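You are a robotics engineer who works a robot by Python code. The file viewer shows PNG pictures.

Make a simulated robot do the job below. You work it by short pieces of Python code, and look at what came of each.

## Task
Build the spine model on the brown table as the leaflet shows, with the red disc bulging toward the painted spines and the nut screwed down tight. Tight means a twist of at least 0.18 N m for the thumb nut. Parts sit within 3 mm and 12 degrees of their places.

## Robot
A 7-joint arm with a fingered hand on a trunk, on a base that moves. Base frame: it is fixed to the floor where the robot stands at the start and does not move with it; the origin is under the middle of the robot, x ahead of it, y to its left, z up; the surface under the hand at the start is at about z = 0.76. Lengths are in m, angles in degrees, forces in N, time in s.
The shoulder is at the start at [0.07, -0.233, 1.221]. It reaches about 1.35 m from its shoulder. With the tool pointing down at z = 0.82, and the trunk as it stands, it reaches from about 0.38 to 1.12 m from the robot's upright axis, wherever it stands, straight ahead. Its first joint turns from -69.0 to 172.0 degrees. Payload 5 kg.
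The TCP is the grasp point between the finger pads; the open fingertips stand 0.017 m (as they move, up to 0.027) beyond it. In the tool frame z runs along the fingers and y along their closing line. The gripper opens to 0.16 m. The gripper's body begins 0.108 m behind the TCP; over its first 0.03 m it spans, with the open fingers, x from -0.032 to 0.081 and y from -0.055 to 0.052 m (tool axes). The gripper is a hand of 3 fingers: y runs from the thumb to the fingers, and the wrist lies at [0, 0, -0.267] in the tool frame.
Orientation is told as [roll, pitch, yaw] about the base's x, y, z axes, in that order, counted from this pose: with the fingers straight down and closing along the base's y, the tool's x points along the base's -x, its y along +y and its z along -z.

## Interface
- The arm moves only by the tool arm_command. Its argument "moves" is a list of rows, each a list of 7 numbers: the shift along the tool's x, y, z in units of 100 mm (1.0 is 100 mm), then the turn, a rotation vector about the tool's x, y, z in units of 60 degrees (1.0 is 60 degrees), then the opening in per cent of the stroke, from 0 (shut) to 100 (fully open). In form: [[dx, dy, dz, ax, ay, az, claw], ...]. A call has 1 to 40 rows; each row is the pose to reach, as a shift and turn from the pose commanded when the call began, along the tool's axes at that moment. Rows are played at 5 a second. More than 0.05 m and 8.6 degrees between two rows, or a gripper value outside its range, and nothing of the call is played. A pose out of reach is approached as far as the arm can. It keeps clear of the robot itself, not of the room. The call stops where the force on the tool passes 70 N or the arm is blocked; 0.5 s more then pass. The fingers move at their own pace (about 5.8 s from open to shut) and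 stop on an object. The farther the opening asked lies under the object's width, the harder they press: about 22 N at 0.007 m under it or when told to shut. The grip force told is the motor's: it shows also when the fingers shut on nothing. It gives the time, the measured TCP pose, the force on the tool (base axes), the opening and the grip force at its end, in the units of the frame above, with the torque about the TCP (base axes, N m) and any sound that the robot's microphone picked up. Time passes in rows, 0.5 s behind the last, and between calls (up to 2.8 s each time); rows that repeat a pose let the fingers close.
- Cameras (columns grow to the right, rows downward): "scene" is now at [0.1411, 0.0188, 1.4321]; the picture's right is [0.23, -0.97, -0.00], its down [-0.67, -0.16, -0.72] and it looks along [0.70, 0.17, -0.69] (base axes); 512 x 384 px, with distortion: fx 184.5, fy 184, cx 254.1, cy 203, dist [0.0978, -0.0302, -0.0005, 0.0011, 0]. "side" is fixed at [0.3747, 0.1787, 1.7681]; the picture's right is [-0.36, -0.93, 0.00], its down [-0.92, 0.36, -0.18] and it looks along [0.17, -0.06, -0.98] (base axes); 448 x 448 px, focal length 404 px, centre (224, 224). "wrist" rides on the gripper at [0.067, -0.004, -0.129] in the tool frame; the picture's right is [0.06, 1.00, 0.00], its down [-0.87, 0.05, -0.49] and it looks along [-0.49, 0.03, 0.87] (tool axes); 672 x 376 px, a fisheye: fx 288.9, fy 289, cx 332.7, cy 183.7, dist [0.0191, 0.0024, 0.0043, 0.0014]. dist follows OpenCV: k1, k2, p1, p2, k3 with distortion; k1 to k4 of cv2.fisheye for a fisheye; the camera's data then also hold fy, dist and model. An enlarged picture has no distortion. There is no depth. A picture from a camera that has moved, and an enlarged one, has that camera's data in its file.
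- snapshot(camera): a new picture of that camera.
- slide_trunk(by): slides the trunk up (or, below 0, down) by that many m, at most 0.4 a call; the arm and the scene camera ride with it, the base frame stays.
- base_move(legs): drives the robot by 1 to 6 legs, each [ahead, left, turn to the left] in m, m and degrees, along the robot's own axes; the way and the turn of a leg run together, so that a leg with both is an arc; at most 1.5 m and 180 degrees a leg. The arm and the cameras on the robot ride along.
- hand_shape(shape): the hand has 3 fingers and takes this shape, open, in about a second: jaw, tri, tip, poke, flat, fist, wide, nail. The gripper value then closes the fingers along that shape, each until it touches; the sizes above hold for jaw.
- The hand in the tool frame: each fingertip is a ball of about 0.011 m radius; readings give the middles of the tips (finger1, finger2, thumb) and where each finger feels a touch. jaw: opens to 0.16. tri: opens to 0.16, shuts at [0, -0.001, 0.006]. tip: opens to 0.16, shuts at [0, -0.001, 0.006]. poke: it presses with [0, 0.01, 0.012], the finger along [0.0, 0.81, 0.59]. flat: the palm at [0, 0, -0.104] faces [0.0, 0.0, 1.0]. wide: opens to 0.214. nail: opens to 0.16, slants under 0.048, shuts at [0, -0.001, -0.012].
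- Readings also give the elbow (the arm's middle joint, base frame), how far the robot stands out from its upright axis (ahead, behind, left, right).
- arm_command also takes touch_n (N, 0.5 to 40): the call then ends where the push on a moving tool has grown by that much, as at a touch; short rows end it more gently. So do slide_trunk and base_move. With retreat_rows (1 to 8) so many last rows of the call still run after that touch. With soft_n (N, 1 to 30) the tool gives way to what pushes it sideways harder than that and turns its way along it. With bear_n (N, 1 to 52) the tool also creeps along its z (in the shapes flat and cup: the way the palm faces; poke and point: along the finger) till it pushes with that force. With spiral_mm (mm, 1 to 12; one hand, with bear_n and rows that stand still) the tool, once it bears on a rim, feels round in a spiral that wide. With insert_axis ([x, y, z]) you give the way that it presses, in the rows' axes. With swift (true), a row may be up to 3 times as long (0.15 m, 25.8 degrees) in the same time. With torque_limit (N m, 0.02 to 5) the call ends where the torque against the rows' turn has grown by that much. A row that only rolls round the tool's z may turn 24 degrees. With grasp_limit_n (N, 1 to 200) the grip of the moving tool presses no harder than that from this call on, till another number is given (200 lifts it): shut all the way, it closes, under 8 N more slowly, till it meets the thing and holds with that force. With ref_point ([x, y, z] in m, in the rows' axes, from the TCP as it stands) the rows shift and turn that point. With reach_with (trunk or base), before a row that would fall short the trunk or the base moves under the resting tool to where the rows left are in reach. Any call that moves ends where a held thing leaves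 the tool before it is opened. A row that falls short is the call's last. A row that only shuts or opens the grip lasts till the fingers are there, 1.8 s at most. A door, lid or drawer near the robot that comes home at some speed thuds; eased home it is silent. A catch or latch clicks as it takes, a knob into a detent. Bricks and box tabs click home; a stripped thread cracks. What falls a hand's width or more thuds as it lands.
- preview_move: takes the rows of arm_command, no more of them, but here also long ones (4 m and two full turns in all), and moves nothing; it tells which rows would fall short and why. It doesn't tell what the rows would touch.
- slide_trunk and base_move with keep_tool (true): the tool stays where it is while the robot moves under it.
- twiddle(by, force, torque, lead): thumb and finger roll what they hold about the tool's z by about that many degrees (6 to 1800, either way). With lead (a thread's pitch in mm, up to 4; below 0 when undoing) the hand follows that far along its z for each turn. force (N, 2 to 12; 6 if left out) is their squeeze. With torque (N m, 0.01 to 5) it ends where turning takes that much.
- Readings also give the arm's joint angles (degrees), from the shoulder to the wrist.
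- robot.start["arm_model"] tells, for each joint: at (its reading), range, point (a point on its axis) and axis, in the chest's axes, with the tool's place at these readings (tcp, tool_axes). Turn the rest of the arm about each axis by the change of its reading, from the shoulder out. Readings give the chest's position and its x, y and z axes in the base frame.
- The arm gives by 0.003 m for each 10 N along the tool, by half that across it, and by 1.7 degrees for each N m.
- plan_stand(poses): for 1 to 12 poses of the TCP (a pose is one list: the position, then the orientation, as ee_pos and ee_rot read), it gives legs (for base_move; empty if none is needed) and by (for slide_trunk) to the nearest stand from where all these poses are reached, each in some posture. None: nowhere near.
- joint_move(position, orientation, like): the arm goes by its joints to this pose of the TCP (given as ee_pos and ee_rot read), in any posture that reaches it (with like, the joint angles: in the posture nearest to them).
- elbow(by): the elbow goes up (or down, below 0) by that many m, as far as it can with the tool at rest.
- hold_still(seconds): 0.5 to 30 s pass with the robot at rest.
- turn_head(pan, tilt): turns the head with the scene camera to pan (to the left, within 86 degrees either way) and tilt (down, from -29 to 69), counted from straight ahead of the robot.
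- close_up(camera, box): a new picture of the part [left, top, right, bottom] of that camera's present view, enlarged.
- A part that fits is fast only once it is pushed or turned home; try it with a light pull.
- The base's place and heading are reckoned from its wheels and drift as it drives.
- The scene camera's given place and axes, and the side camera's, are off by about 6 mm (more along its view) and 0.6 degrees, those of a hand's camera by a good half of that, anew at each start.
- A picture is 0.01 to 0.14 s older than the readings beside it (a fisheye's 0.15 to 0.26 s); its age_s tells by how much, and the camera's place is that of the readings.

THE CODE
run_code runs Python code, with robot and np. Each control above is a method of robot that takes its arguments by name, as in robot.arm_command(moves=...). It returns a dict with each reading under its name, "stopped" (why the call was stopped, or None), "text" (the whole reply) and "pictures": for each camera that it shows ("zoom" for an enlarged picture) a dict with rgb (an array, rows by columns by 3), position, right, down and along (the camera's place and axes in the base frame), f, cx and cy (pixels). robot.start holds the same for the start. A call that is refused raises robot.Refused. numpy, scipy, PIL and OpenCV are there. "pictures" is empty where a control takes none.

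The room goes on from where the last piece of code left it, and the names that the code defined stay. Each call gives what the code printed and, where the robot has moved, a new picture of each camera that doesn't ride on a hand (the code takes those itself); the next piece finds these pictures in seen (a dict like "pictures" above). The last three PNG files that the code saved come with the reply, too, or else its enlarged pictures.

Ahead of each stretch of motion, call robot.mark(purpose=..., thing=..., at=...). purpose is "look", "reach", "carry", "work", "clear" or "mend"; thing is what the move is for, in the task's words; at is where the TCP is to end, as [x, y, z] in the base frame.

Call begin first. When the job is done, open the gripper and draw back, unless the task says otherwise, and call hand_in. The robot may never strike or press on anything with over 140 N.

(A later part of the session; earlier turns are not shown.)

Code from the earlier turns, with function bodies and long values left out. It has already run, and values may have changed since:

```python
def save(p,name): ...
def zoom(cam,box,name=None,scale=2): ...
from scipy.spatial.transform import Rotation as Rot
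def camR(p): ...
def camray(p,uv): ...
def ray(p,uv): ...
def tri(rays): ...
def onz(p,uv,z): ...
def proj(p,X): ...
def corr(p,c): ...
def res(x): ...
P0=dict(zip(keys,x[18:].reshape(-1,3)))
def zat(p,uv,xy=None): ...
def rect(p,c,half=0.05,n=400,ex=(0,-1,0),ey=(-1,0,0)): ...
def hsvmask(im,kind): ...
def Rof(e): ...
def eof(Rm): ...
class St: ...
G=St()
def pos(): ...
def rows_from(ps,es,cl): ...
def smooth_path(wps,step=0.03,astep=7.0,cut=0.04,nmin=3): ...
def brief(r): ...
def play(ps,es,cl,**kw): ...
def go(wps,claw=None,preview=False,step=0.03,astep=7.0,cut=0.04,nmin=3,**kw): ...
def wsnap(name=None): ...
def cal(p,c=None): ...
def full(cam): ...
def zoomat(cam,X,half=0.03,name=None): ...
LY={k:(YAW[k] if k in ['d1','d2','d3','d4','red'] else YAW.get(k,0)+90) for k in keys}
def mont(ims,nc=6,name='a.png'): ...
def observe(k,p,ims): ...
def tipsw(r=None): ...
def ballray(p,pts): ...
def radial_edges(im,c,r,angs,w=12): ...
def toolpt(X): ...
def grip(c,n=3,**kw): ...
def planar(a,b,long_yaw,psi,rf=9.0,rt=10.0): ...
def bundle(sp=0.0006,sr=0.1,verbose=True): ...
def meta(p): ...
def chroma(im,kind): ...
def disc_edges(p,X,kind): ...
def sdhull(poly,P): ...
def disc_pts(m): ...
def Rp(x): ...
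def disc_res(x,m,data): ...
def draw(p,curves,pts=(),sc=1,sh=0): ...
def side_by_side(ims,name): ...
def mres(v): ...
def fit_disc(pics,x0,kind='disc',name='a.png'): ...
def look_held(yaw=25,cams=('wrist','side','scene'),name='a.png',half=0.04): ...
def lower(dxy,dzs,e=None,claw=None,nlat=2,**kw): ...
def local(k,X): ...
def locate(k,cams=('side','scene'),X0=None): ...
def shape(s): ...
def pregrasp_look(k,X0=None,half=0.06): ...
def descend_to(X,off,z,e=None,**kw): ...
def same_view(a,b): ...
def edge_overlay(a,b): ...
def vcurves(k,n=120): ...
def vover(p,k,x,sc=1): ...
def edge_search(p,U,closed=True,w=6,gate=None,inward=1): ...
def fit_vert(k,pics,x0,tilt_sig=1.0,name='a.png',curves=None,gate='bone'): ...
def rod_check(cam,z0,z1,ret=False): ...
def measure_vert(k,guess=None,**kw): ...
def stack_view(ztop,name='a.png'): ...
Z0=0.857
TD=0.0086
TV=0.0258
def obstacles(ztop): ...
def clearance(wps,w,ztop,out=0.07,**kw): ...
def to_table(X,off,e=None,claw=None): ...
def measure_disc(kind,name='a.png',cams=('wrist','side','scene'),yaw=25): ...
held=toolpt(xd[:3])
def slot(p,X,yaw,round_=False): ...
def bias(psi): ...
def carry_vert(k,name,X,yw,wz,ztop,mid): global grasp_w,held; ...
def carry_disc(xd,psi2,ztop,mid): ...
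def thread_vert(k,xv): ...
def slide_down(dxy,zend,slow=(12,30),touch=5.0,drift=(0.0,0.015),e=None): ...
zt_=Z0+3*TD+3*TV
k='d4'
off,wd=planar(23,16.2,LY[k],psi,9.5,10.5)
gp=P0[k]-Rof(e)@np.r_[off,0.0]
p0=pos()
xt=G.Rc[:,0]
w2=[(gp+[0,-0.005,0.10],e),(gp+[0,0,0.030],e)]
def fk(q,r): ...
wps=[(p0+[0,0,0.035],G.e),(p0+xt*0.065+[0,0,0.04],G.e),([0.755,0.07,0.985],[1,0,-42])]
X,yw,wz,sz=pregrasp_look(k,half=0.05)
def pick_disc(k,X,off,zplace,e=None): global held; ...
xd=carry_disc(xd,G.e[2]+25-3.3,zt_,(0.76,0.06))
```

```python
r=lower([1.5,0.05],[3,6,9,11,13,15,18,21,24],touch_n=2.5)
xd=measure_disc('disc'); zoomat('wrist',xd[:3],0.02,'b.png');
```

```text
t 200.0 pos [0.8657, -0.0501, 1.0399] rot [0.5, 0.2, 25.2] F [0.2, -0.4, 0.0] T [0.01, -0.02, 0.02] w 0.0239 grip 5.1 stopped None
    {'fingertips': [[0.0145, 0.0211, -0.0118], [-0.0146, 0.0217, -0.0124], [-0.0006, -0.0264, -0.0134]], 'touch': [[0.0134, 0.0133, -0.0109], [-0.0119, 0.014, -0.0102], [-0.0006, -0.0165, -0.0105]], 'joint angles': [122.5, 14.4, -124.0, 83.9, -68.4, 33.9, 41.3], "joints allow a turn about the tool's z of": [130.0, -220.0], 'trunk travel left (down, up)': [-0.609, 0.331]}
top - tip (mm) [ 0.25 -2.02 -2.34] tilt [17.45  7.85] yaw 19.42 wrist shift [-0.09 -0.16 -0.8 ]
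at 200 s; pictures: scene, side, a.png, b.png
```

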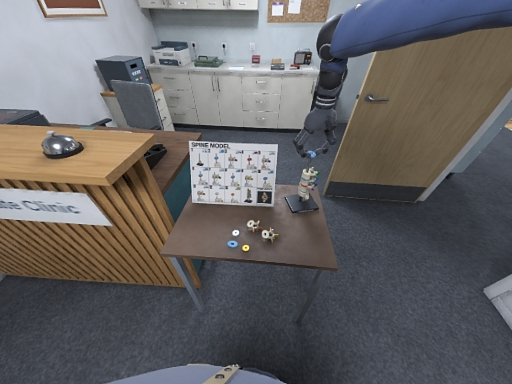

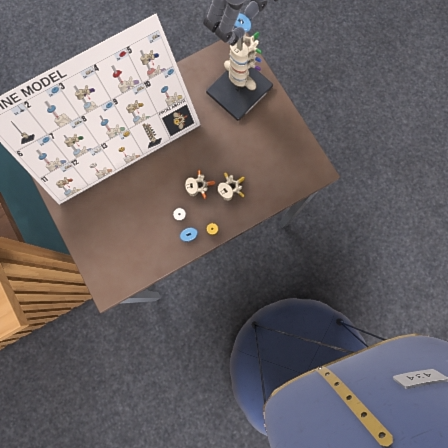

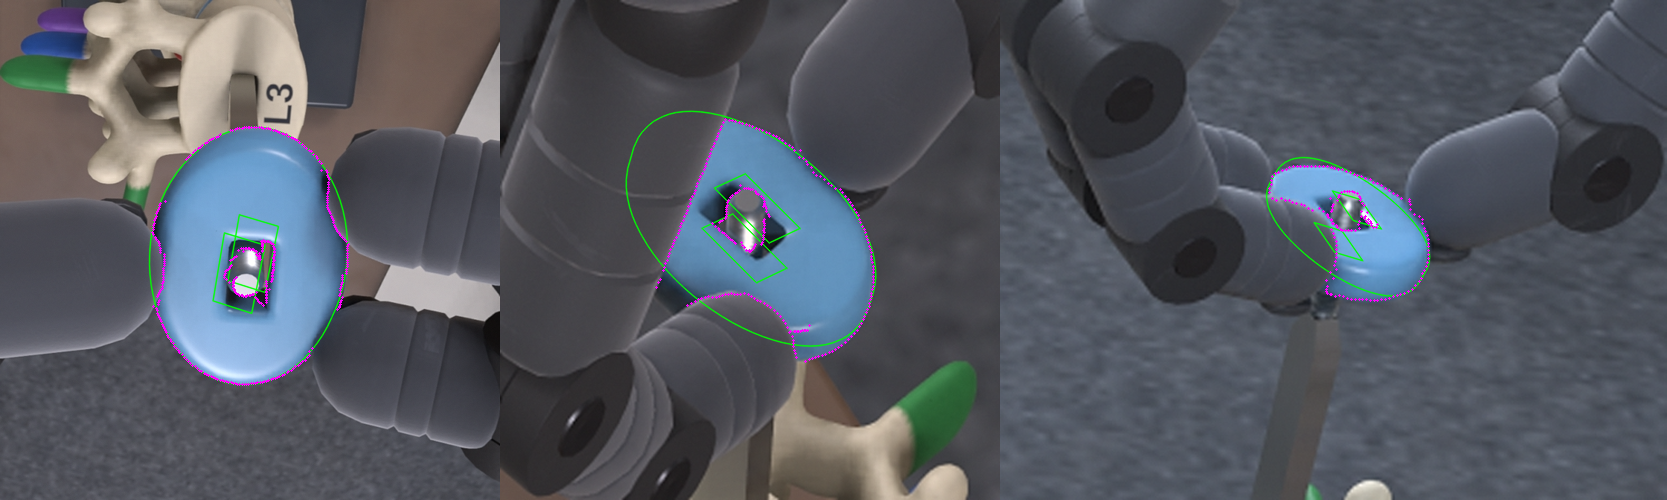

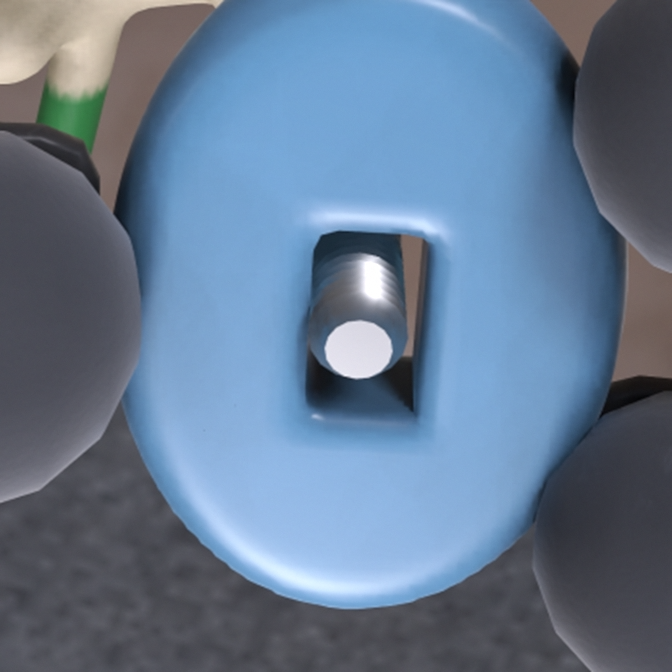

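```python
r=slide_down([0.2,-0.45],zt_+0.003,drift=(0.005,0.01))
if pos()[2]<zt_+0.015:
    robot.mark(purpose='clear',thing='blue disc',at=[0.75,-0.05,0.99])
    grip(27,2)
    stack_view(zt_+TD)
P0['orange_old']=P0['orange'].copy(); P0['orange']=np.r_[P0['orange_new'][:2]+[0.0015,0.001],0.7863]; LY['orange']=-9
o,ims=locate('yellow'); o,ims=locate('orange')
```

```text
t 204.1 pos [0.8673, -0.0503, 0.9641] rot [0.5, 0.2, 25.6] F [-0.2, 0.9, -0.3] T [-0.01, 0.0, -0.01] w 0.0239 grip 5.0 stopped None
    {'fingertips': [[0.0145, 0.0211, -0.0118], [-0.0146, 0.0217, -0.0124], [-0.0006, -0.0264, -0.0134]], 'touch': [[0.0119, 0.0127, -0.0106], [-0.0122, 0.0138, -0.0099], [-0.0007, -0.0166, -0.0103]], 'joint angles': [117.2, 15.1, -124.0, 85.1, -65.8, 28.5, 42.5], "joints allow a turn about the tool's z of": [130.0, -220.0], 'trunk travel left (down, up)': [-0.609, 0.331]}
t 205.5 pos [0.8656, -0.0491, 0.9635] rot [0.5, 0.2, 25.5] F [0.0, 0.5, 0.5] T [0.02, 0.01, -0.02] w 0.0418 grip 0.0 stopped None
    {'mean force': [0.03, -0.01, 0.08], 'fingertips': [[0.0149, 0.0323, -0.0118], [-0.0155, 0.0322, -0.0113], [0.0001, -0.034, -0.0131]], 'joint angles': [117.2, 15.1, -123.9, 85.1, -65.8, 28.5, 42.6], "joints allow a turn about the tool's z of": [130.0, -220.0], 'trunk travel left (down, up)': [-0.609, 0.331]}
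yellow side (array([0.6183, 0.081 , 0.7863]), array([-0.,  0.]), np.float64(16.8), array([13.8,  7.6]))
yellow scene (array([0.6183, 0.0809, 0.7863]), array([-0. , -0.1]), np.float64(16.2), array([14.2,  7.7]))
orange side (array([0.6605, 0.1562, 0.7863]), array([-0.9, -0.8]), np.float64(-8.9), array([14. ,  7.7]))
orange scene (array([0.6605, 0.1562, 0.7863]), array([-0.8, -0.9]), np.float64(-8.4), array([14.1,  7.5]))
at 206 s; pictures: scene, side, a.png
```

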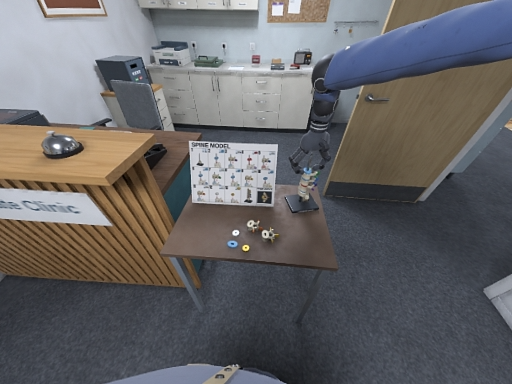

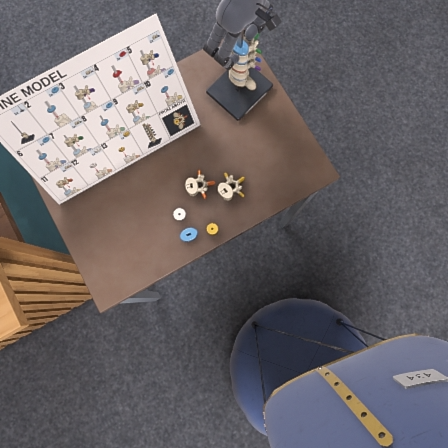

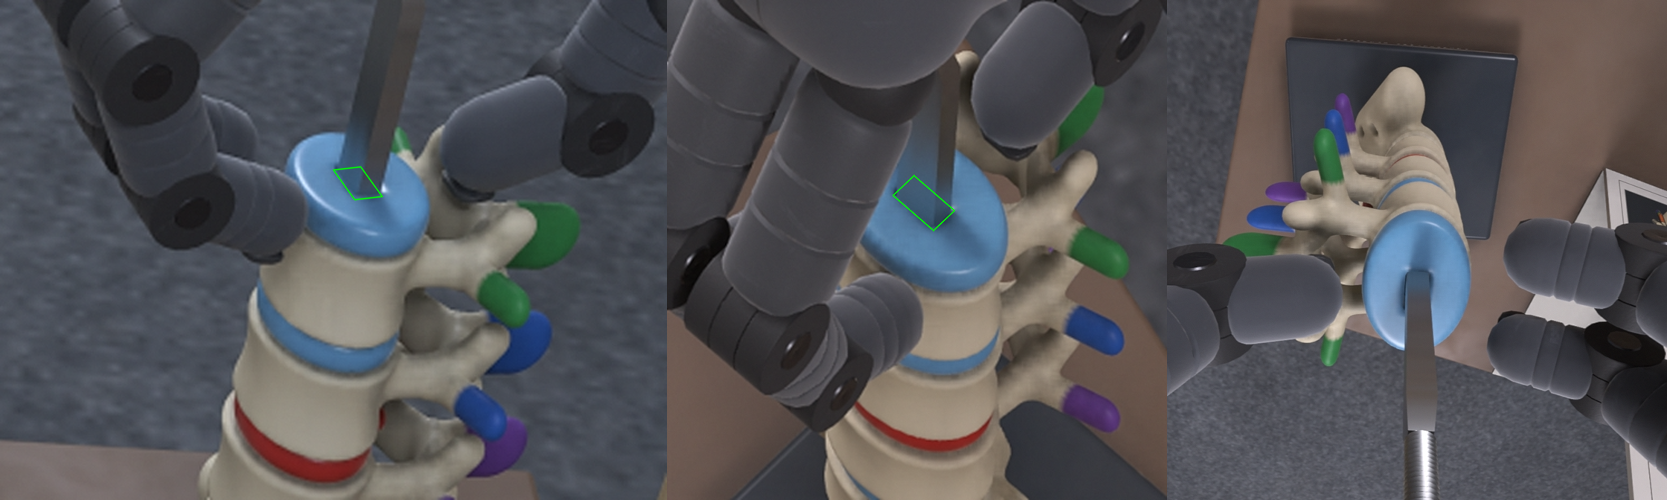

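```python
P0['orange']=np.array([0.6605,0.1562,0.7863]); LY['orange']=-8.7
k='yellow'; psi=95.5; e=[1.5,0,psi]
off=np.array([-0.0006,0.0055]); gp=P0[k]-Rof(e)@np.r_[off,0.0]; print(gp)
p0=pos(); xt=G.Rc[:,0]
wps=[(p0+[0,0,0.035],G.e),(p0+xt*0.06+[0,0,0.038],G.e),([0.74,-0.055,0.99],[1,0,36])]
w2=[(gp+[0,0,0.12],e),(gp+[0,0,0.035],e)]
clearance(wps,0.045,zt_,step=0.025)
r=go(wps+w2+[(gp,e)],preview=True)
assert 'every row' in r['text']
go(wps,30,step=0.025)
robot.mark(purpose='reach',thing='yellow vertebra L2',at=[float(v) for v in gp])
shape('jaw')
go(w2,31,nmin=19,cut=0.06)
X,yw,wz,sz=pregrasp_look(k); wsnap('b.png');
```

```text
[0.6238 0.0809 0.7862]
rod [21 21 22 26 46 62 69 74 77]
stack [ 0  3  7 10 23 27 35 40 43]
leaf [ 72  80 101 122 141 159 174 183 187]
20 every row is in reach
fingertips at the last pose, as now bent (base frame): [[0.595, 0.062, 0.799], [0.592, 0.092, 0.798], [0.659, 0.083, 0.798]]
t 207.8 pos [0.7399, -0.0542, 0.9912] rot [0.8, 0.3, 35.6] F [-0.4, -0.1, -0.5] T [-0.02, 0.02, 0.0] w 0.0488 grip 0.1 stopped None
    {'fingertips': [[0.0143, 0.0338, -0.0109], [-0.0156, 0.0352, -0.0111], [-0.0005, -0.036, -0.0131]], 'joint angles': [122.3, 21.9, -119.9, 105.0, -65.8, 25.0, 44.8], "joints allow a turn about the tool's z of": [130.0, -220.0], 'trunk travel left (down, up)': [-0.609, 0.331]}
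t 208.7 pos [0.7403, -0.0543, 0.991] rot [0.9, 0.3, 35.5] F [-0.3, -0.4, -0.6] T [0.02, -0.04, 0.01] w 0.1568 grip 0.1 stopped None
    {'fingertips': [[0.0149, 0.0896, 0.0052], [-0.0149, 0.0901, 0.0072], [0.001, -0.0911, 0.0048]], 'joint angles': [122.4, 21.9, -119.9, 105.0, -65.8, 25.1, 44.8], 'trunk travel left (down, up)': [-0.609, 0.331]}
t 212.9 pos [0.6238, 0.0797, 0.8193] rot [1.6, 0.2, 95.3] F [-0.2, 0.5, 0.5] T [-0.02, -0.04, -0.01] w 0.0496 grip 0.1 stopped None
    {'fingertips': [[0.015, 0.0344, 0.0061], [-0.0153, 0.0335, 0.0061], [0.0003, -0.0363, 0.0047]], 'joint angles': [113.1, 7.3, -123.5, 112.0, -54.0, 12.0, 5.9], "joints allow a turn about the tool's z of": [170.0, -180.0], 'trunk travel left (down, up)': [-0.609, 0.331]}
wrist sees [0.6176 0.0783 0.7863] [-0.7 -2.7  0. ] 17.5 [13.6  7.3] tool [0.0007 0.0053 0.0332]
at 213 s; pictures: scene, side, a.png, b.png
```

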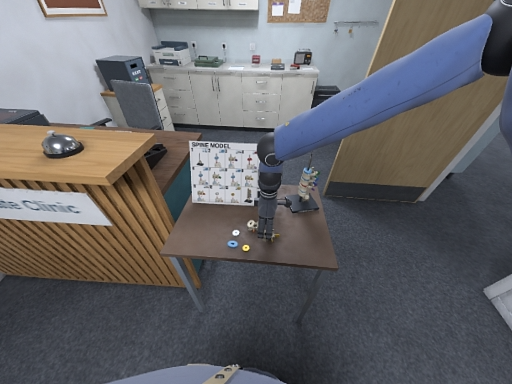

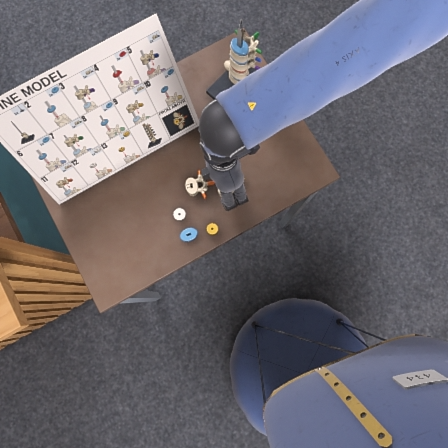

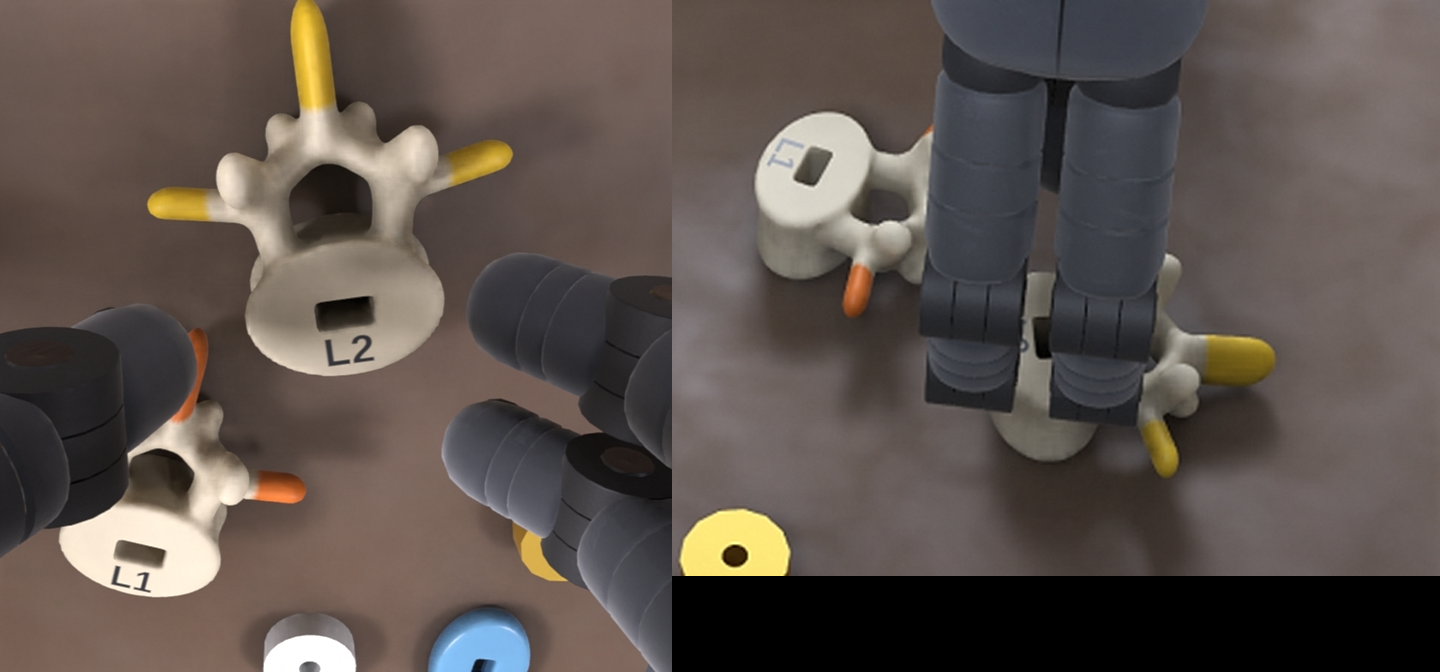

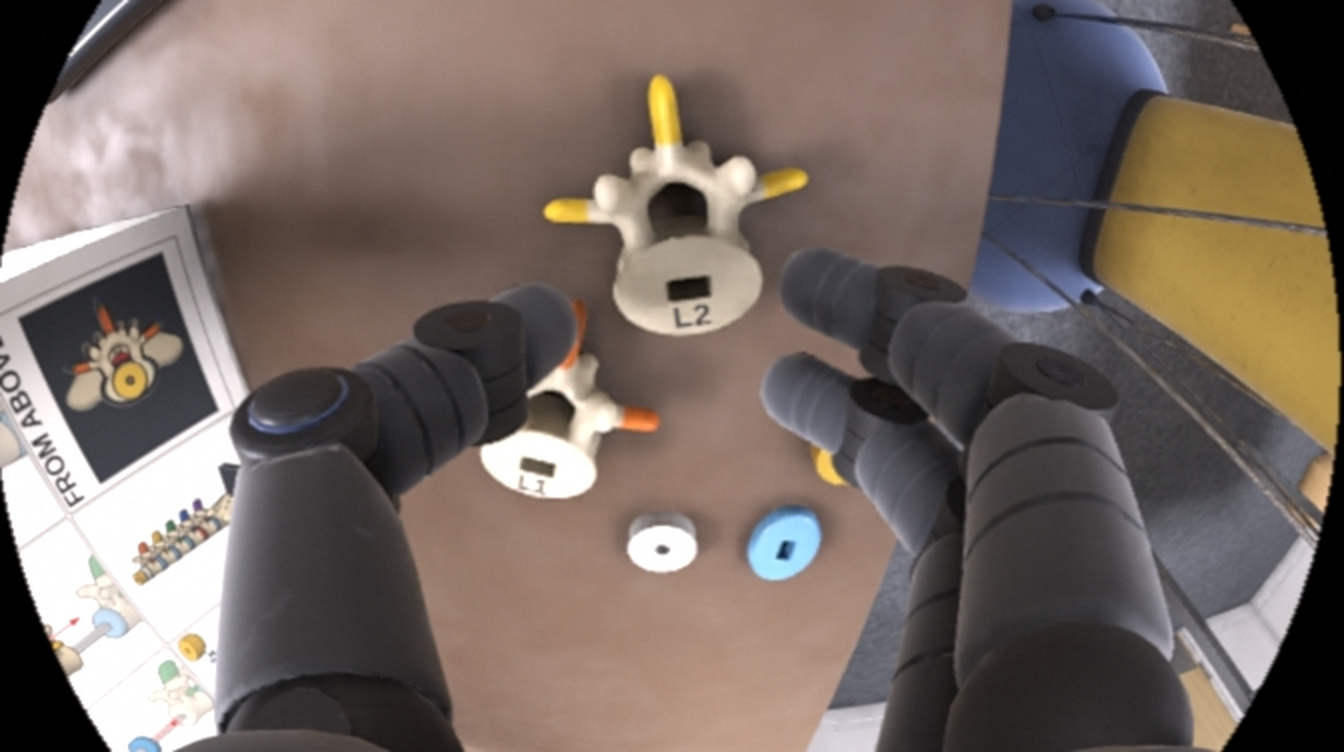

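```python
r=descend_to(X,np.array([-0.0003,0.0045]),0.7865,claw=33,touch_n=3)
if not r['stopped']: grip(0,2,grasp_limit_n=10)
X,yw,wz,sz=pregrasp_look(k)
```

```text
t 214.7 pos [0.6226, 0.0775, 0.7878] rot [1.6, 0.2, 95.3] F [-0.5, 0.6, 0.0] T [0.0, -0.01, 0.02] w 0.0527 grip 0.0 stopped None
    {'fingertips': [[0.0157, 0.0366, 0.0061], [-0.0145, 0.0366, 0.0067], [-0.0001, -0.038, 0.0049]], 'joint angles': [111.0, 6.5, -125.2, 111.4, -52.7, 9.7, 5.7], "joints allow a turn about the tool's z of": [170.0, -180.0], 'trunk travel left (down, up)': [-0.609, 0.331]}
t 216.3 pos [0.6228, 0.0776, 0.7882] rot [1.6, 0.1, 95.3] F [0.0, 0.0, -0.3] T [-0.03, 0.05, 0.01] w 0.0345 grip 7.2 stopped None
    {'mean force': [-0.05, -0.13, 0.03], 'fingertips': [[0.0149, 0.0298, 0.0059], [-0.0144, 0.0274, 0.0064], [-0.0003, -0.0278, 0.0053]], 'touch': [[0.0085, 0.0226, 0.0056], [-0.0087, 0.0217, 0.0062], [-0.0005, -0.0168, 0.0053]], 'joint angles': [111.0, 6.5, -125.2, 111.4, -52.7, 9.7, 5.7], "joints allow a turn about the tool's z of": [170.0, -180.0], 'trunk travel left (down, up)': [-0.609, 0.331]}
wrist sees [0.6181 0.0792 0.7863] [-0.2 -1.8  0. ] 17.8 [13.7  7.4] tool [-0.0021  0.0045  0.002 ]
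at 216 s; pictures: scene, side, a.png
```

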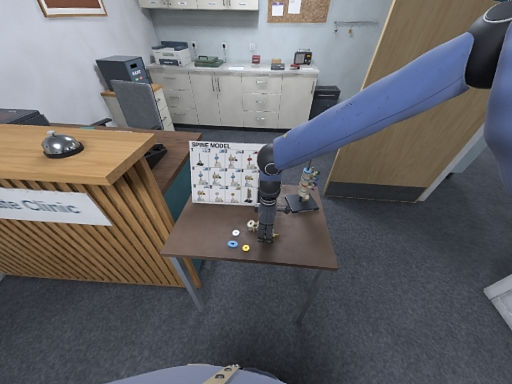

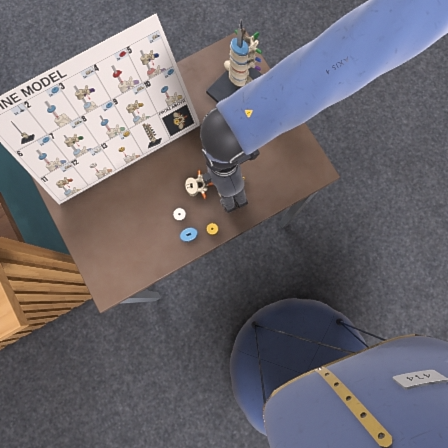

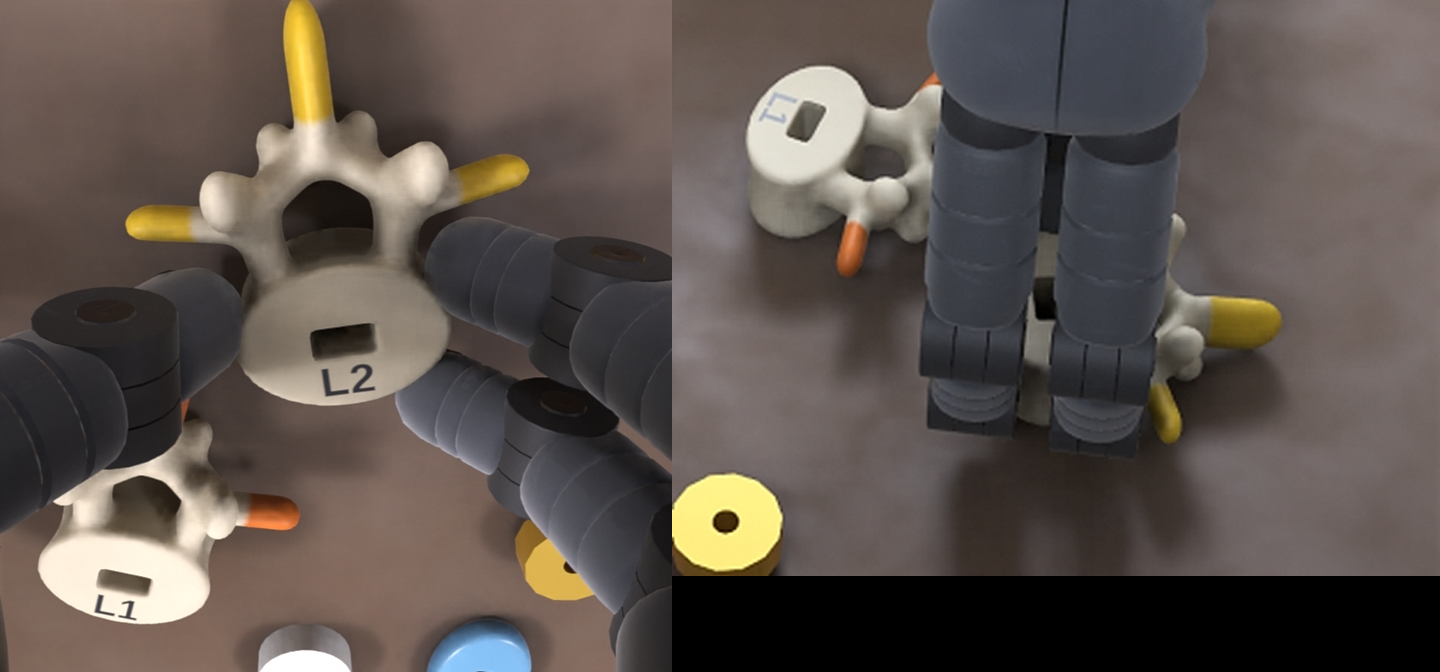

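```python
xv=carry_vert(k,'yellow vertebra L2',X,yw-0.5,wz,zt_+TD,(0.76,0.0))
```

```text
103.1731537287329
t 220.4 pos [0.8715, -0.0505, 1.0945] rot [1.7, -0.1, 102.9] F [0.7, 0.3, -0.2] T [0.02, 0.02, -0.03] w 0.0344 grip 10.6 stopped None
    {'fingertips': [[0.0149, 0.0298, 0.0059], [-0.0144, 0.0274, 0.0064], [-0.0003, -0.0278, 0.0053]], 'touch': [[0.009, 0.0231, 0.0064], [-0.0089, 0.0196, 0.0056], [0.0003, -0.0178, 0.0048]], 'joint angles': [128.2, 10.5, -130.5, 80.7, -65.8, 43.0, -37.7], "joints allow a turn about the tool's z of": [210.0, -140.0], 'trunk travel left (down, up)': [-0.609, 0.331]}
top - tip (mm) [ 2.32  0.32 36.53] tilt [ 1.01 -0.67] yaw 24.64 wrist shift [-3.48 -0.98 -1.02]
rod side [0.03 0.  ] mean 0.02 along [0.42 0.91]
rod scene [-0.07 -0.14] mean -0.1 along [0.09 1.  ]
at 220 s; pictures: scene, side, a.png, b.png
```

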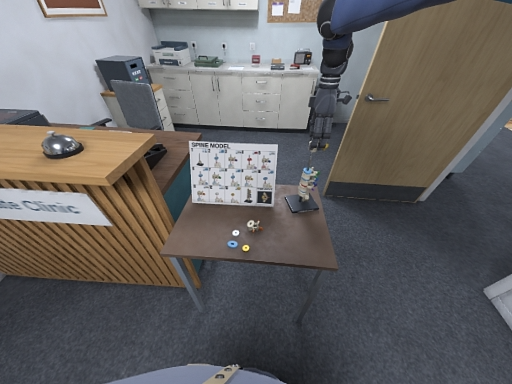

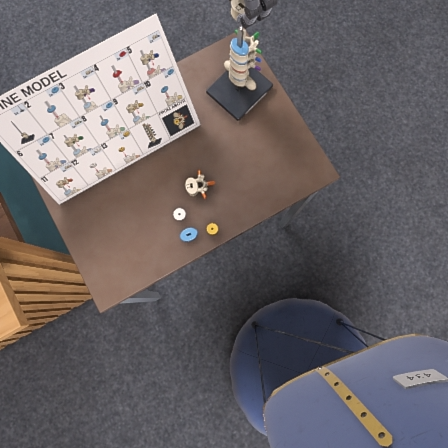

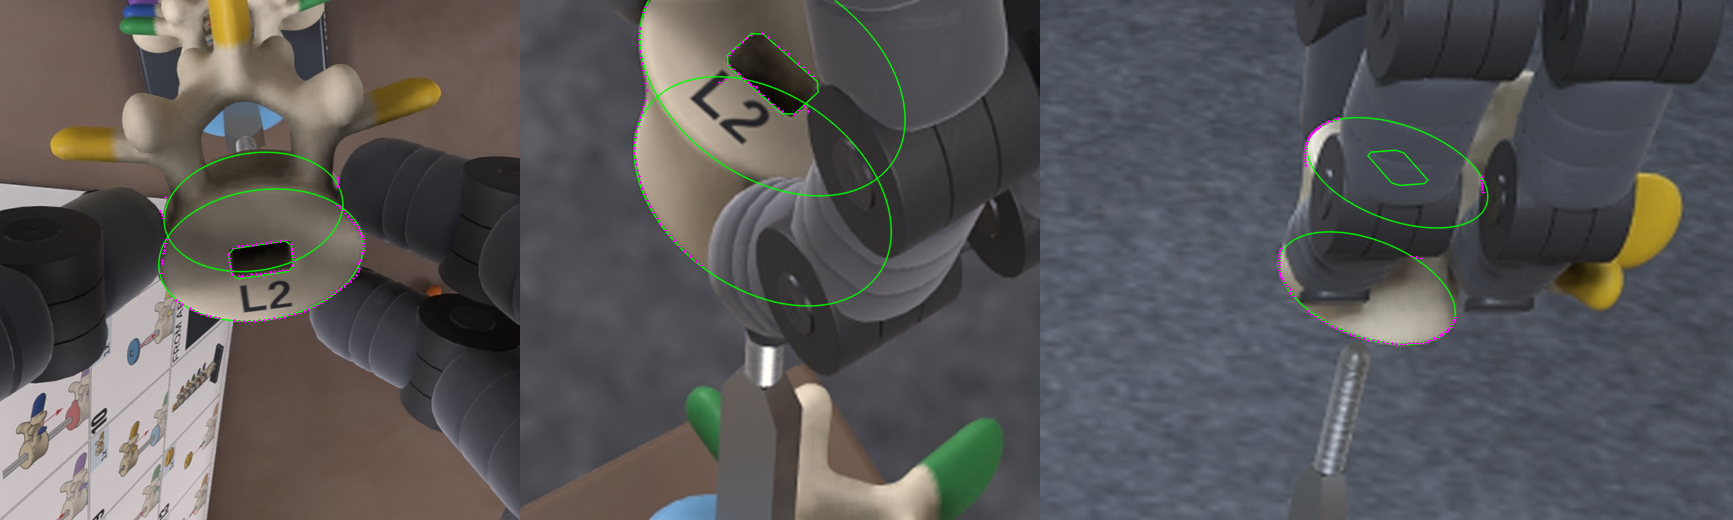

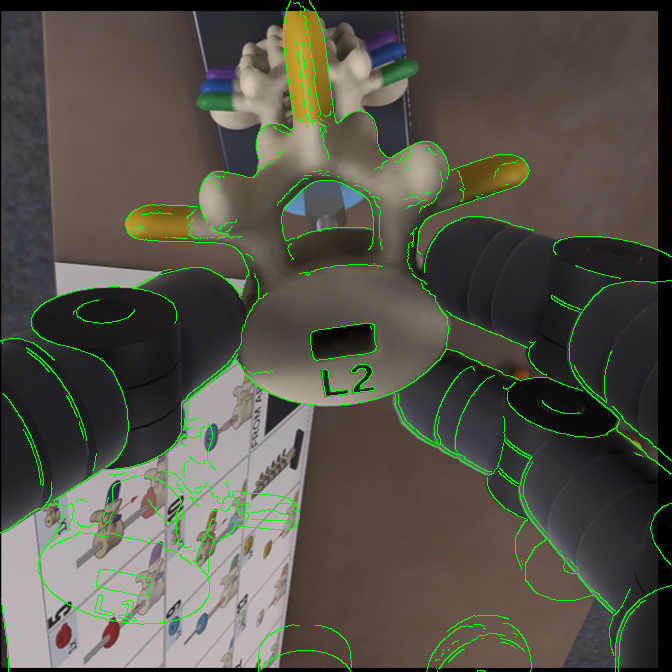

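```python
lower([-1.7,-0.4],[3,6,8,10,12,14,16,19,23,27,31,34],touch_n=3.0)
xv=measure_vert(k)
```

```text
t 223.3 pos [0.8692, -0.0501, 1.0581] rot [1.6, 0.0, 102.9] F [0.0, -0.8, -0.4] T [-0.01, 0.02, -0.04] w 0.0345 grip 9.8 stopped None
    {'fingertips': [[0.0149, 0.0298, 0.0059], [-0.0144, 0.0274, 0.0064], [-0.0003, -0.0278, 0.0053]], 'touch': [[0.009, 0.0236, 0.0059], [-0.01, 0.0198, 0.0065], [-0.0004, -0.0174, 0.005]], 'joint angles': [125.5, 11.8, -128.6, 82.3, -65.9, 39.2, -36.6], "joints allow a turn about the tool's z of": [210.0, -140.0], 'trunk travel left (down, up)': [-0.609, 0.331]}
top - tip (mm) [-2.51 -0.06  2.4 ] tilt [-0.15 -0.51] yaw 24.72 wrist shift [-1.09 -0.9  -2.82]
at 223 s; pictures: scene, side, a.png
```

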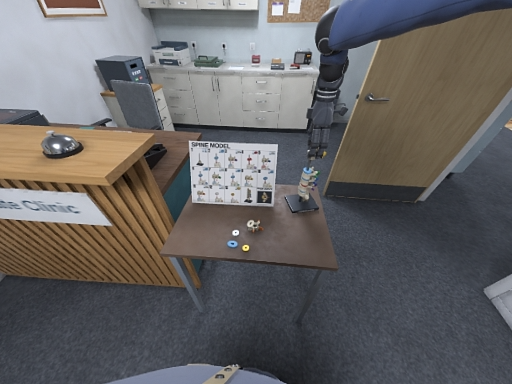

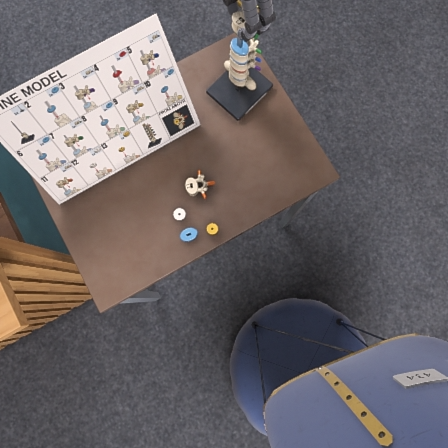

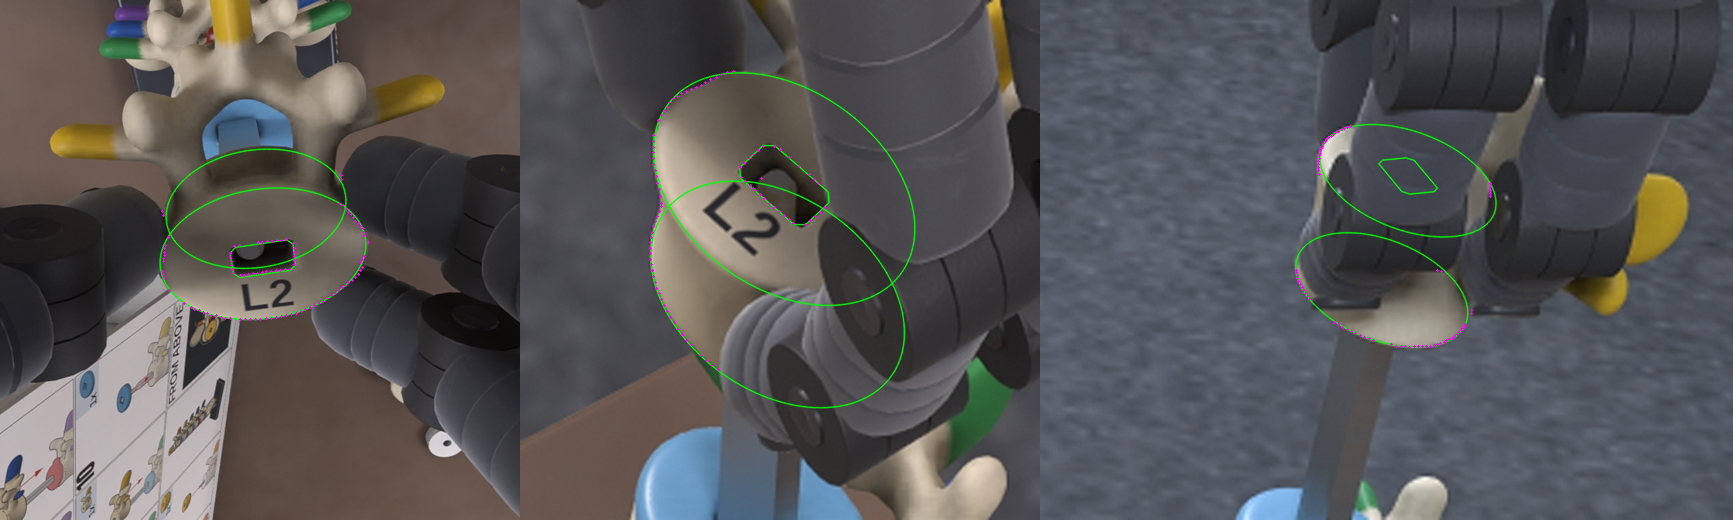

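```python
zt_=Z0+4*TD+4*TV
r=slide_down([2.4,0.2],pos()[2]-(xv[2]-zt_),slow=(3,20),drift=(0,0.005))
xv=measure_vert(k,name='b.png'); print(xv[2]-zt_)
if xv[2]-zt_<0.004:
    robot.mark(purpose='clear',thing='yellow vertebra L2',at=[0.76,0.07,1.02])
    grip(38,2)
    stack_view(zt_)
for kk in ('d3','washer','nut','orange'): o,ims=locate(kk)
```

```text
t 227.0 pos [0.8703, -0.0494, 0.9959] rot [1.6, -0.1, 103.0] F [0.6, -3.9, 3.2] T [-0.03, -0.02, 0.01] w 0.0347 grip 10.2 stopped None
    {'fingertips': [[0.0149, 0.0298, 0.0059], [-0.0156, 0.0254, 0.0058], [-0.0003, -0.0278, 0.0053]], 'touch': [[0.0092, 0.0229, 0.0059], [-0.0097, 0.0199, 0.0065], [0.0001, -0.018, 0.0055]], 'joint angles': [121.3, 12.4, -128.4, 83.2, -63.8, 34.8, -34.9], "joints allow a turn about the tool's z of": [210.0, -150.0], 'trunk travel left (down, up)': [-0.609, 0.331]}
top - tip (mm) [ -0.43   0.79 -58.18] tilt [-0.89 -0.31] yaw 24.75 wrist shift [ 0.63 -1.9  -0.35]
0.0013544384961163836
t 229.2 pos [0.8702, -0.0499, 0.996] rot [1.6, 0.0, 102.9] F [0.0, 1.2, 0.2] T [-0.03, 0.0, 0.01] w 0.0606 grip 0.1 stopped None
    {'mean force': [0.09, -0.1, 0.61], 'fingertips': [[0.0153, 0.0403, 0.006], [-0.0155, 0.0414, 0.0065], [-0.0005, -0.0428, 0.005]], 'joint angles': [121.3, 12.4, -128.4, 83.3, -63.8, 34.8, -34.9], "joints allow a turn about the tool's z of": [210.0, -150.0], 'trunk travel left (down, up)': [-0.609, 0.331]}
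d3 side (array([0.5494, 0.2064, 0.7691]), array([-0.1, -0. ]), np.float64(-90.1), array([13.7,  7.5]))
d3 scene (array([0.5495, 0.2064, 0.7691]), array([-0.1, -0.1]), np.float64(-89.7), array([13.6,  7.8]))
washer side (array([0.6063, 0.21  , 0.7705]), array([0., 0.]), np.float64(91.1), array([7.4, 7.3]))
washer scene (array([0.6063, 0.21  , 0.7705]), array([-0.,  0.]), np.float64(9.7), array([7.3, 7.1]))
nut side (array([0.5406, 0.146 , 0.7748]), array([ 0., -0.]), np.float64(22.1), array([7., 7.]))
nut scene (array([0.5405, 0.1461, 0.7748]), array([-0., -0.]), np.float64(25.1), array([7.1, 7.1]))
orange side (array([0.6605, 0.1563, 0.7863]), array([-0. ,  0.1]), np.float64(-8.8), array([13.9,  7.7]))
orange scene (array([0.6604, 0.1562, 0.7863]), array([-0.1,  0. ]), np.float64(-8.5), array([14.1,  7.5]))
at 229 s; pictures: scene, side, b.png, a.png
```

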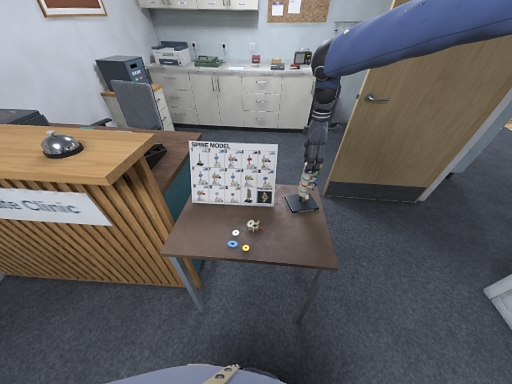

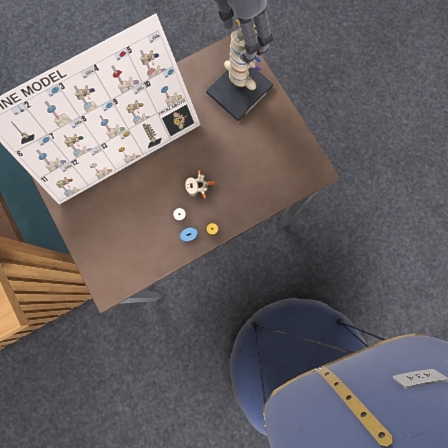

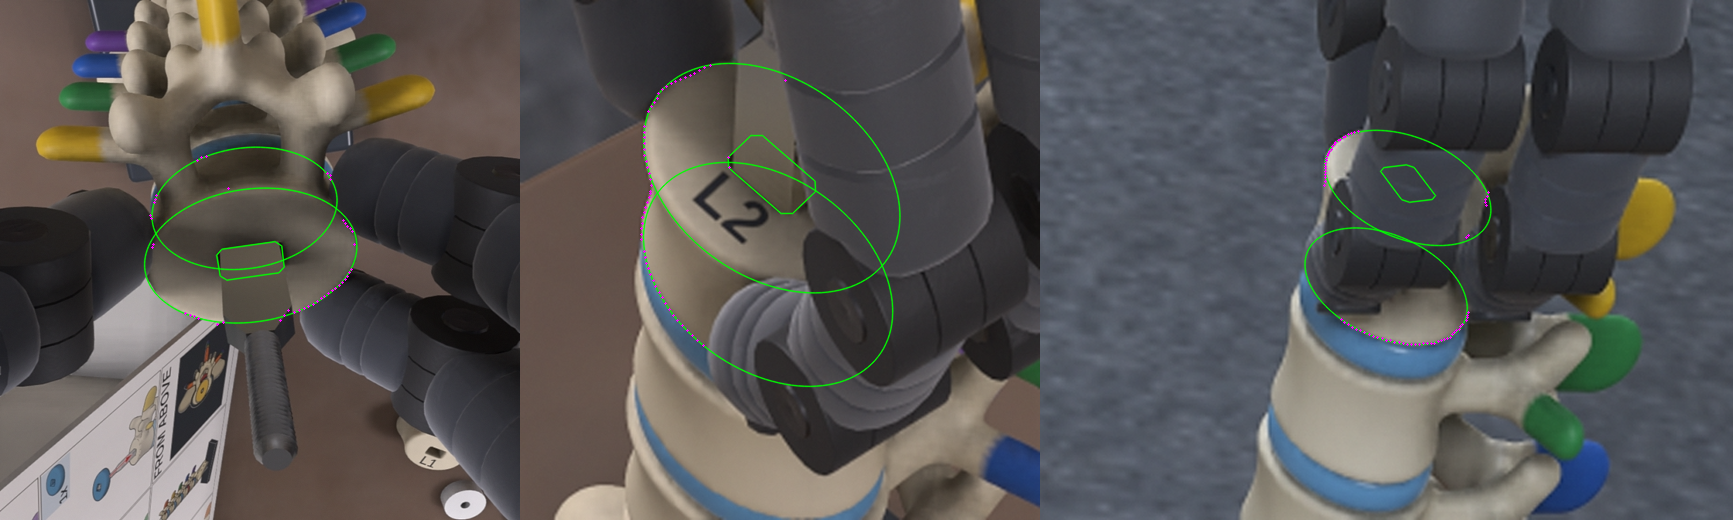

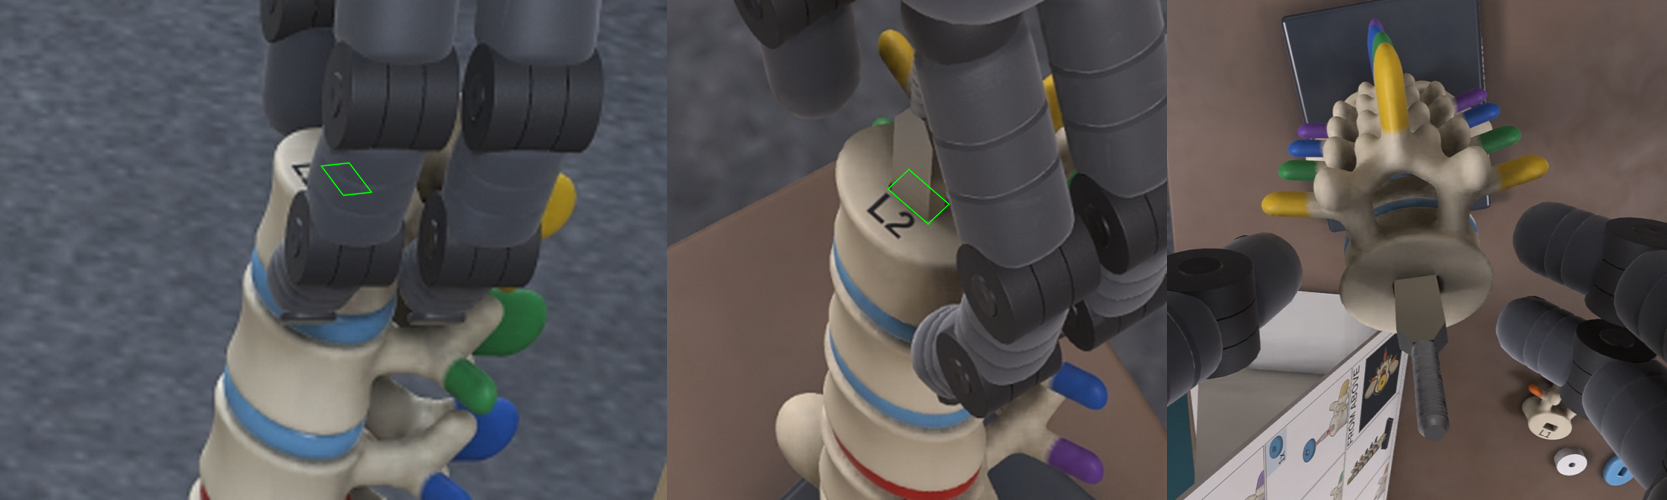

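```python
def grip_quality(a,b,long_yaw,psi,s,rf=8.5,rt=10.0):
    t=np.linspace(0,2*np.pi,3600); n=np.c_[np.cos(t)/a,np.sin(t)/b]; n/=np.linalg.norm(n,axis=1)[:,None]; E=np.c_[a*np.cos(t),b*np.sin(t)]
    M=(Rof([0,0,psi]).T@Rot.from_euler('z',long_yaw,degrees=True).as_matrix())[:2,:2]; E=E@M.T+[s,0]; N=n@M.T; out=[]
    for x,sg,r in ((15,1,rf),(-15,1,rf),(0,-1,rt)):
        Cn=E+r*N; i=np.argmin(np.abs(Cn[:,0]-x)+1e3*(N[:,1]*sg<0)); out.append((E[i],-N[i],Cn[i,1]))
    best=(99,)
    P=[o[0]-out[2][0] for o in out]
    for f1 in np.linspace(-1,1,201):
        f2=(-0.5*P[0][0]-0.5*P[1][0]-P[0][1]*f1)/P[1][1]
        F=[np.array([f1,-0.5]),np.array([f2,-0.5]),np.array([-f1-f2,1])]
        ang=[np.degrees(np.arccos(f@o[1]/np.linalg.norm(f))) for f,o in zip(F,out)]
        if max(ang)<best[0]: best=(max(ang),ang)
    return round(best[0],1),np.round([o[2] for o in out],1)
for psi in (59,22):
    for s in (-8,-4,-2,0,2,4,6,8): print(psi,s,grip_quality(23,16.2,90,psi,s))
print('d1 grip',grip_quality(23,16.2,26,13,2.7))
for psi in (57,59,61):
    for kk,rr in (('washer',15),('nut',13.7)): print(psi,kk,np.round((Rof([0,0,psi]).T@(P0[kk]-P0['d3']))[:2]*1000,1),rr)
```

```text
59 -8 (np.float64(25.2), array([ 12.3,  26.7, -28.2]))
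59 -4 (np.float64(18.3), array([ 16.5,  26.4, -28.2]))
59 -2 (np.float64(14.7), array([ 18.2,  26. , -28. ]))
59 0 (np.float64(13.5), array([ 19.7,  25.5, -27.6]))
59 2 (np.float64(16.7), array([ 21. ,  24.7, -27.2]))
59 4 (np.float64(20.2), array([ 22.1,  23.8, -26.7]))
59 6 (np.float64(24.5), array([ 23.2,  22.6, -26. ]))
59 8 (np.float64(27.7), array([ 24. ,  21. , -25.2]))
22 -8 (np.float64(25.8), array([  9. ,  30.5, -31.8]))
22 -4 (np.float64(16.9), array([ 16.6,  29.5, -32.2]))
22 -2 (np.float64(12.5), array([ 19.3,  28.7, -32.1]))
22 0 (np.float64(10.9), array([ 21.6,  27.6, -31.8]))
22 2 (np.float64(16.5), array([ 23.6,  26.1, -31.3]))
22 4 (np.float64(23.6), array([ 25.2,  24.3, -30.7]))
22 6 (np.float64(29.1), array([ 26.6,  21.8, -29.9]))
22 8 (np.float64(34.9), array([ 27.8,  18.4, -28.9]))
d1 grip (np.float64(11.0), array([ 21.9,  22.2, -26.1]))
57 washer [-33.9 -45.7] 15
57 nut [ 55.5 -25.4] 13.7
59 washer [-32.3 -46.9] 15
59 nut [ 56.4 -23.4] 13.7
61 washer [-30.7 -48. ] 15
61 nut [ 57.1 -21.5] 13.7
at 229 s; pictures: none, as the robot has not moved
```

```python
TV=0.0261; zt_=Z0+4*(TD+TV)
k='d3'; LY['d3']=89.9; psi=57.0; e=[0.6,0,psi]
off=np.array([0.001,0.0015]); gp=P0[k]-Rof(e)@np.r_[off,0.0]; gp[2]=0.7597
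p0=pos(); xt=G.Rc[:,0]
wps=[(p0+[0,0,0.05],G.e),(p0-xt*0.045+[-0.01,0,0.075],G.e),([0.74,0.07,1.03],[1,0,92])]
w2=[(gp+[0,0,0.10],e),(gp+[0,0,0.028],e)]
clearance(wps,0.062,zt_,out=0.055,step=0.025)
r=go(wps+w2+[(gp,e)],preview=True)
assert 'every row' in r['text']
go(wps,44,step=0.025)
robot.mark(purpose='reach',thing='blue disc',at=[float(v) for v in gp])
shape('nail')
go(w2,26.5,nmin=21,cut=0.06)
X,yw,wz,sz=pregrasp_look(k,half=0.065)
```

```text
rod [ 26  27  28  30  33  44  59  73  85  98 107 112]
stack [ 3  6 25 41 52 55 59 66 74 83 92 97]
leaf [113 114 111  99  87  81  81  84  91 100 106 110]
23 every row is in reach
fingertips at the last pose, as now bent (base frame): [[0.511, 0.218, 0.754], [0.527, 0.243, 0.754], [0.588, 0.185, 0.754]]
t 231.9 pos [0.7417, 0.0708, 1.0314] rot [0.9, 0.1, 91.5] F [-0.1, 0.1, -0.5] T [-0.01, 0.01, -0.01] w 0.0694 grip 0.1 stopped None
    {'fingertips': [[0.0147, 0.0455, 0.0069], [-0.0151, 0.0448, 0.006], [-0.0002, -0.0475, 0.0051]], 'joint angles': [122.9, 10.4, -115.6, 97.2, -67.3, 30.3, -6.3], "joints allow a turn about the tool's z of": [180.0, -180.0], 'trunk travel left (down, up)': [-0.609, 0.331]}
t 232.8 pos [0.7418, 0.0706, 1.0312] rot [1.0, 0.0, 91.5] F [-1.0, -0.7, 0.2] T [0.0, 0.03, 0.03] w 0.1544 grip 0.1 stopped None
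    {'fingertips': [[0.0149, 0.0898, 0.0076], [-0.014, 0.0902, 0.0059], [-0.0002, -0.0899, 0.0058]], 'joint angles': [122.9, 10.5, -115.7, 97.1, -67.3, 30.4, -6.4], 'trunk travel left (down, up)': [-0.609, 0.331]}
t 238.2 pos [0.5502, 0.2069, 0.7863] rot [0.8, -0.1, 57.0] F [0.0, 0.4, -0.4] T [0.01, -0.01, 0.0] w 0.0416 grip 0.1 stopped None
    {'fingertips': [[0.0145, 0.0322, -0.0123], [-0.0149, 0.0322, -0.0123], [0.0005, -0.0332, -0.0127]], 'joint angles': [103.2, -2.5, -113.2, 108.7, -62.9, 5.4, 52.9], "joints allow a turn about the tool's z of": [120.0, -230.0], 'trunk travel left (down, up)': [-0.609, 0.331]}
wrist sees [0.5484 0.204  0.7691] [-1.1 -2.5  0. ] 90.5 [13.9  7.4] tool [ 0.0035 -0.0004  0.0172]
at 238 s; pictures: scene, side, a.png
```

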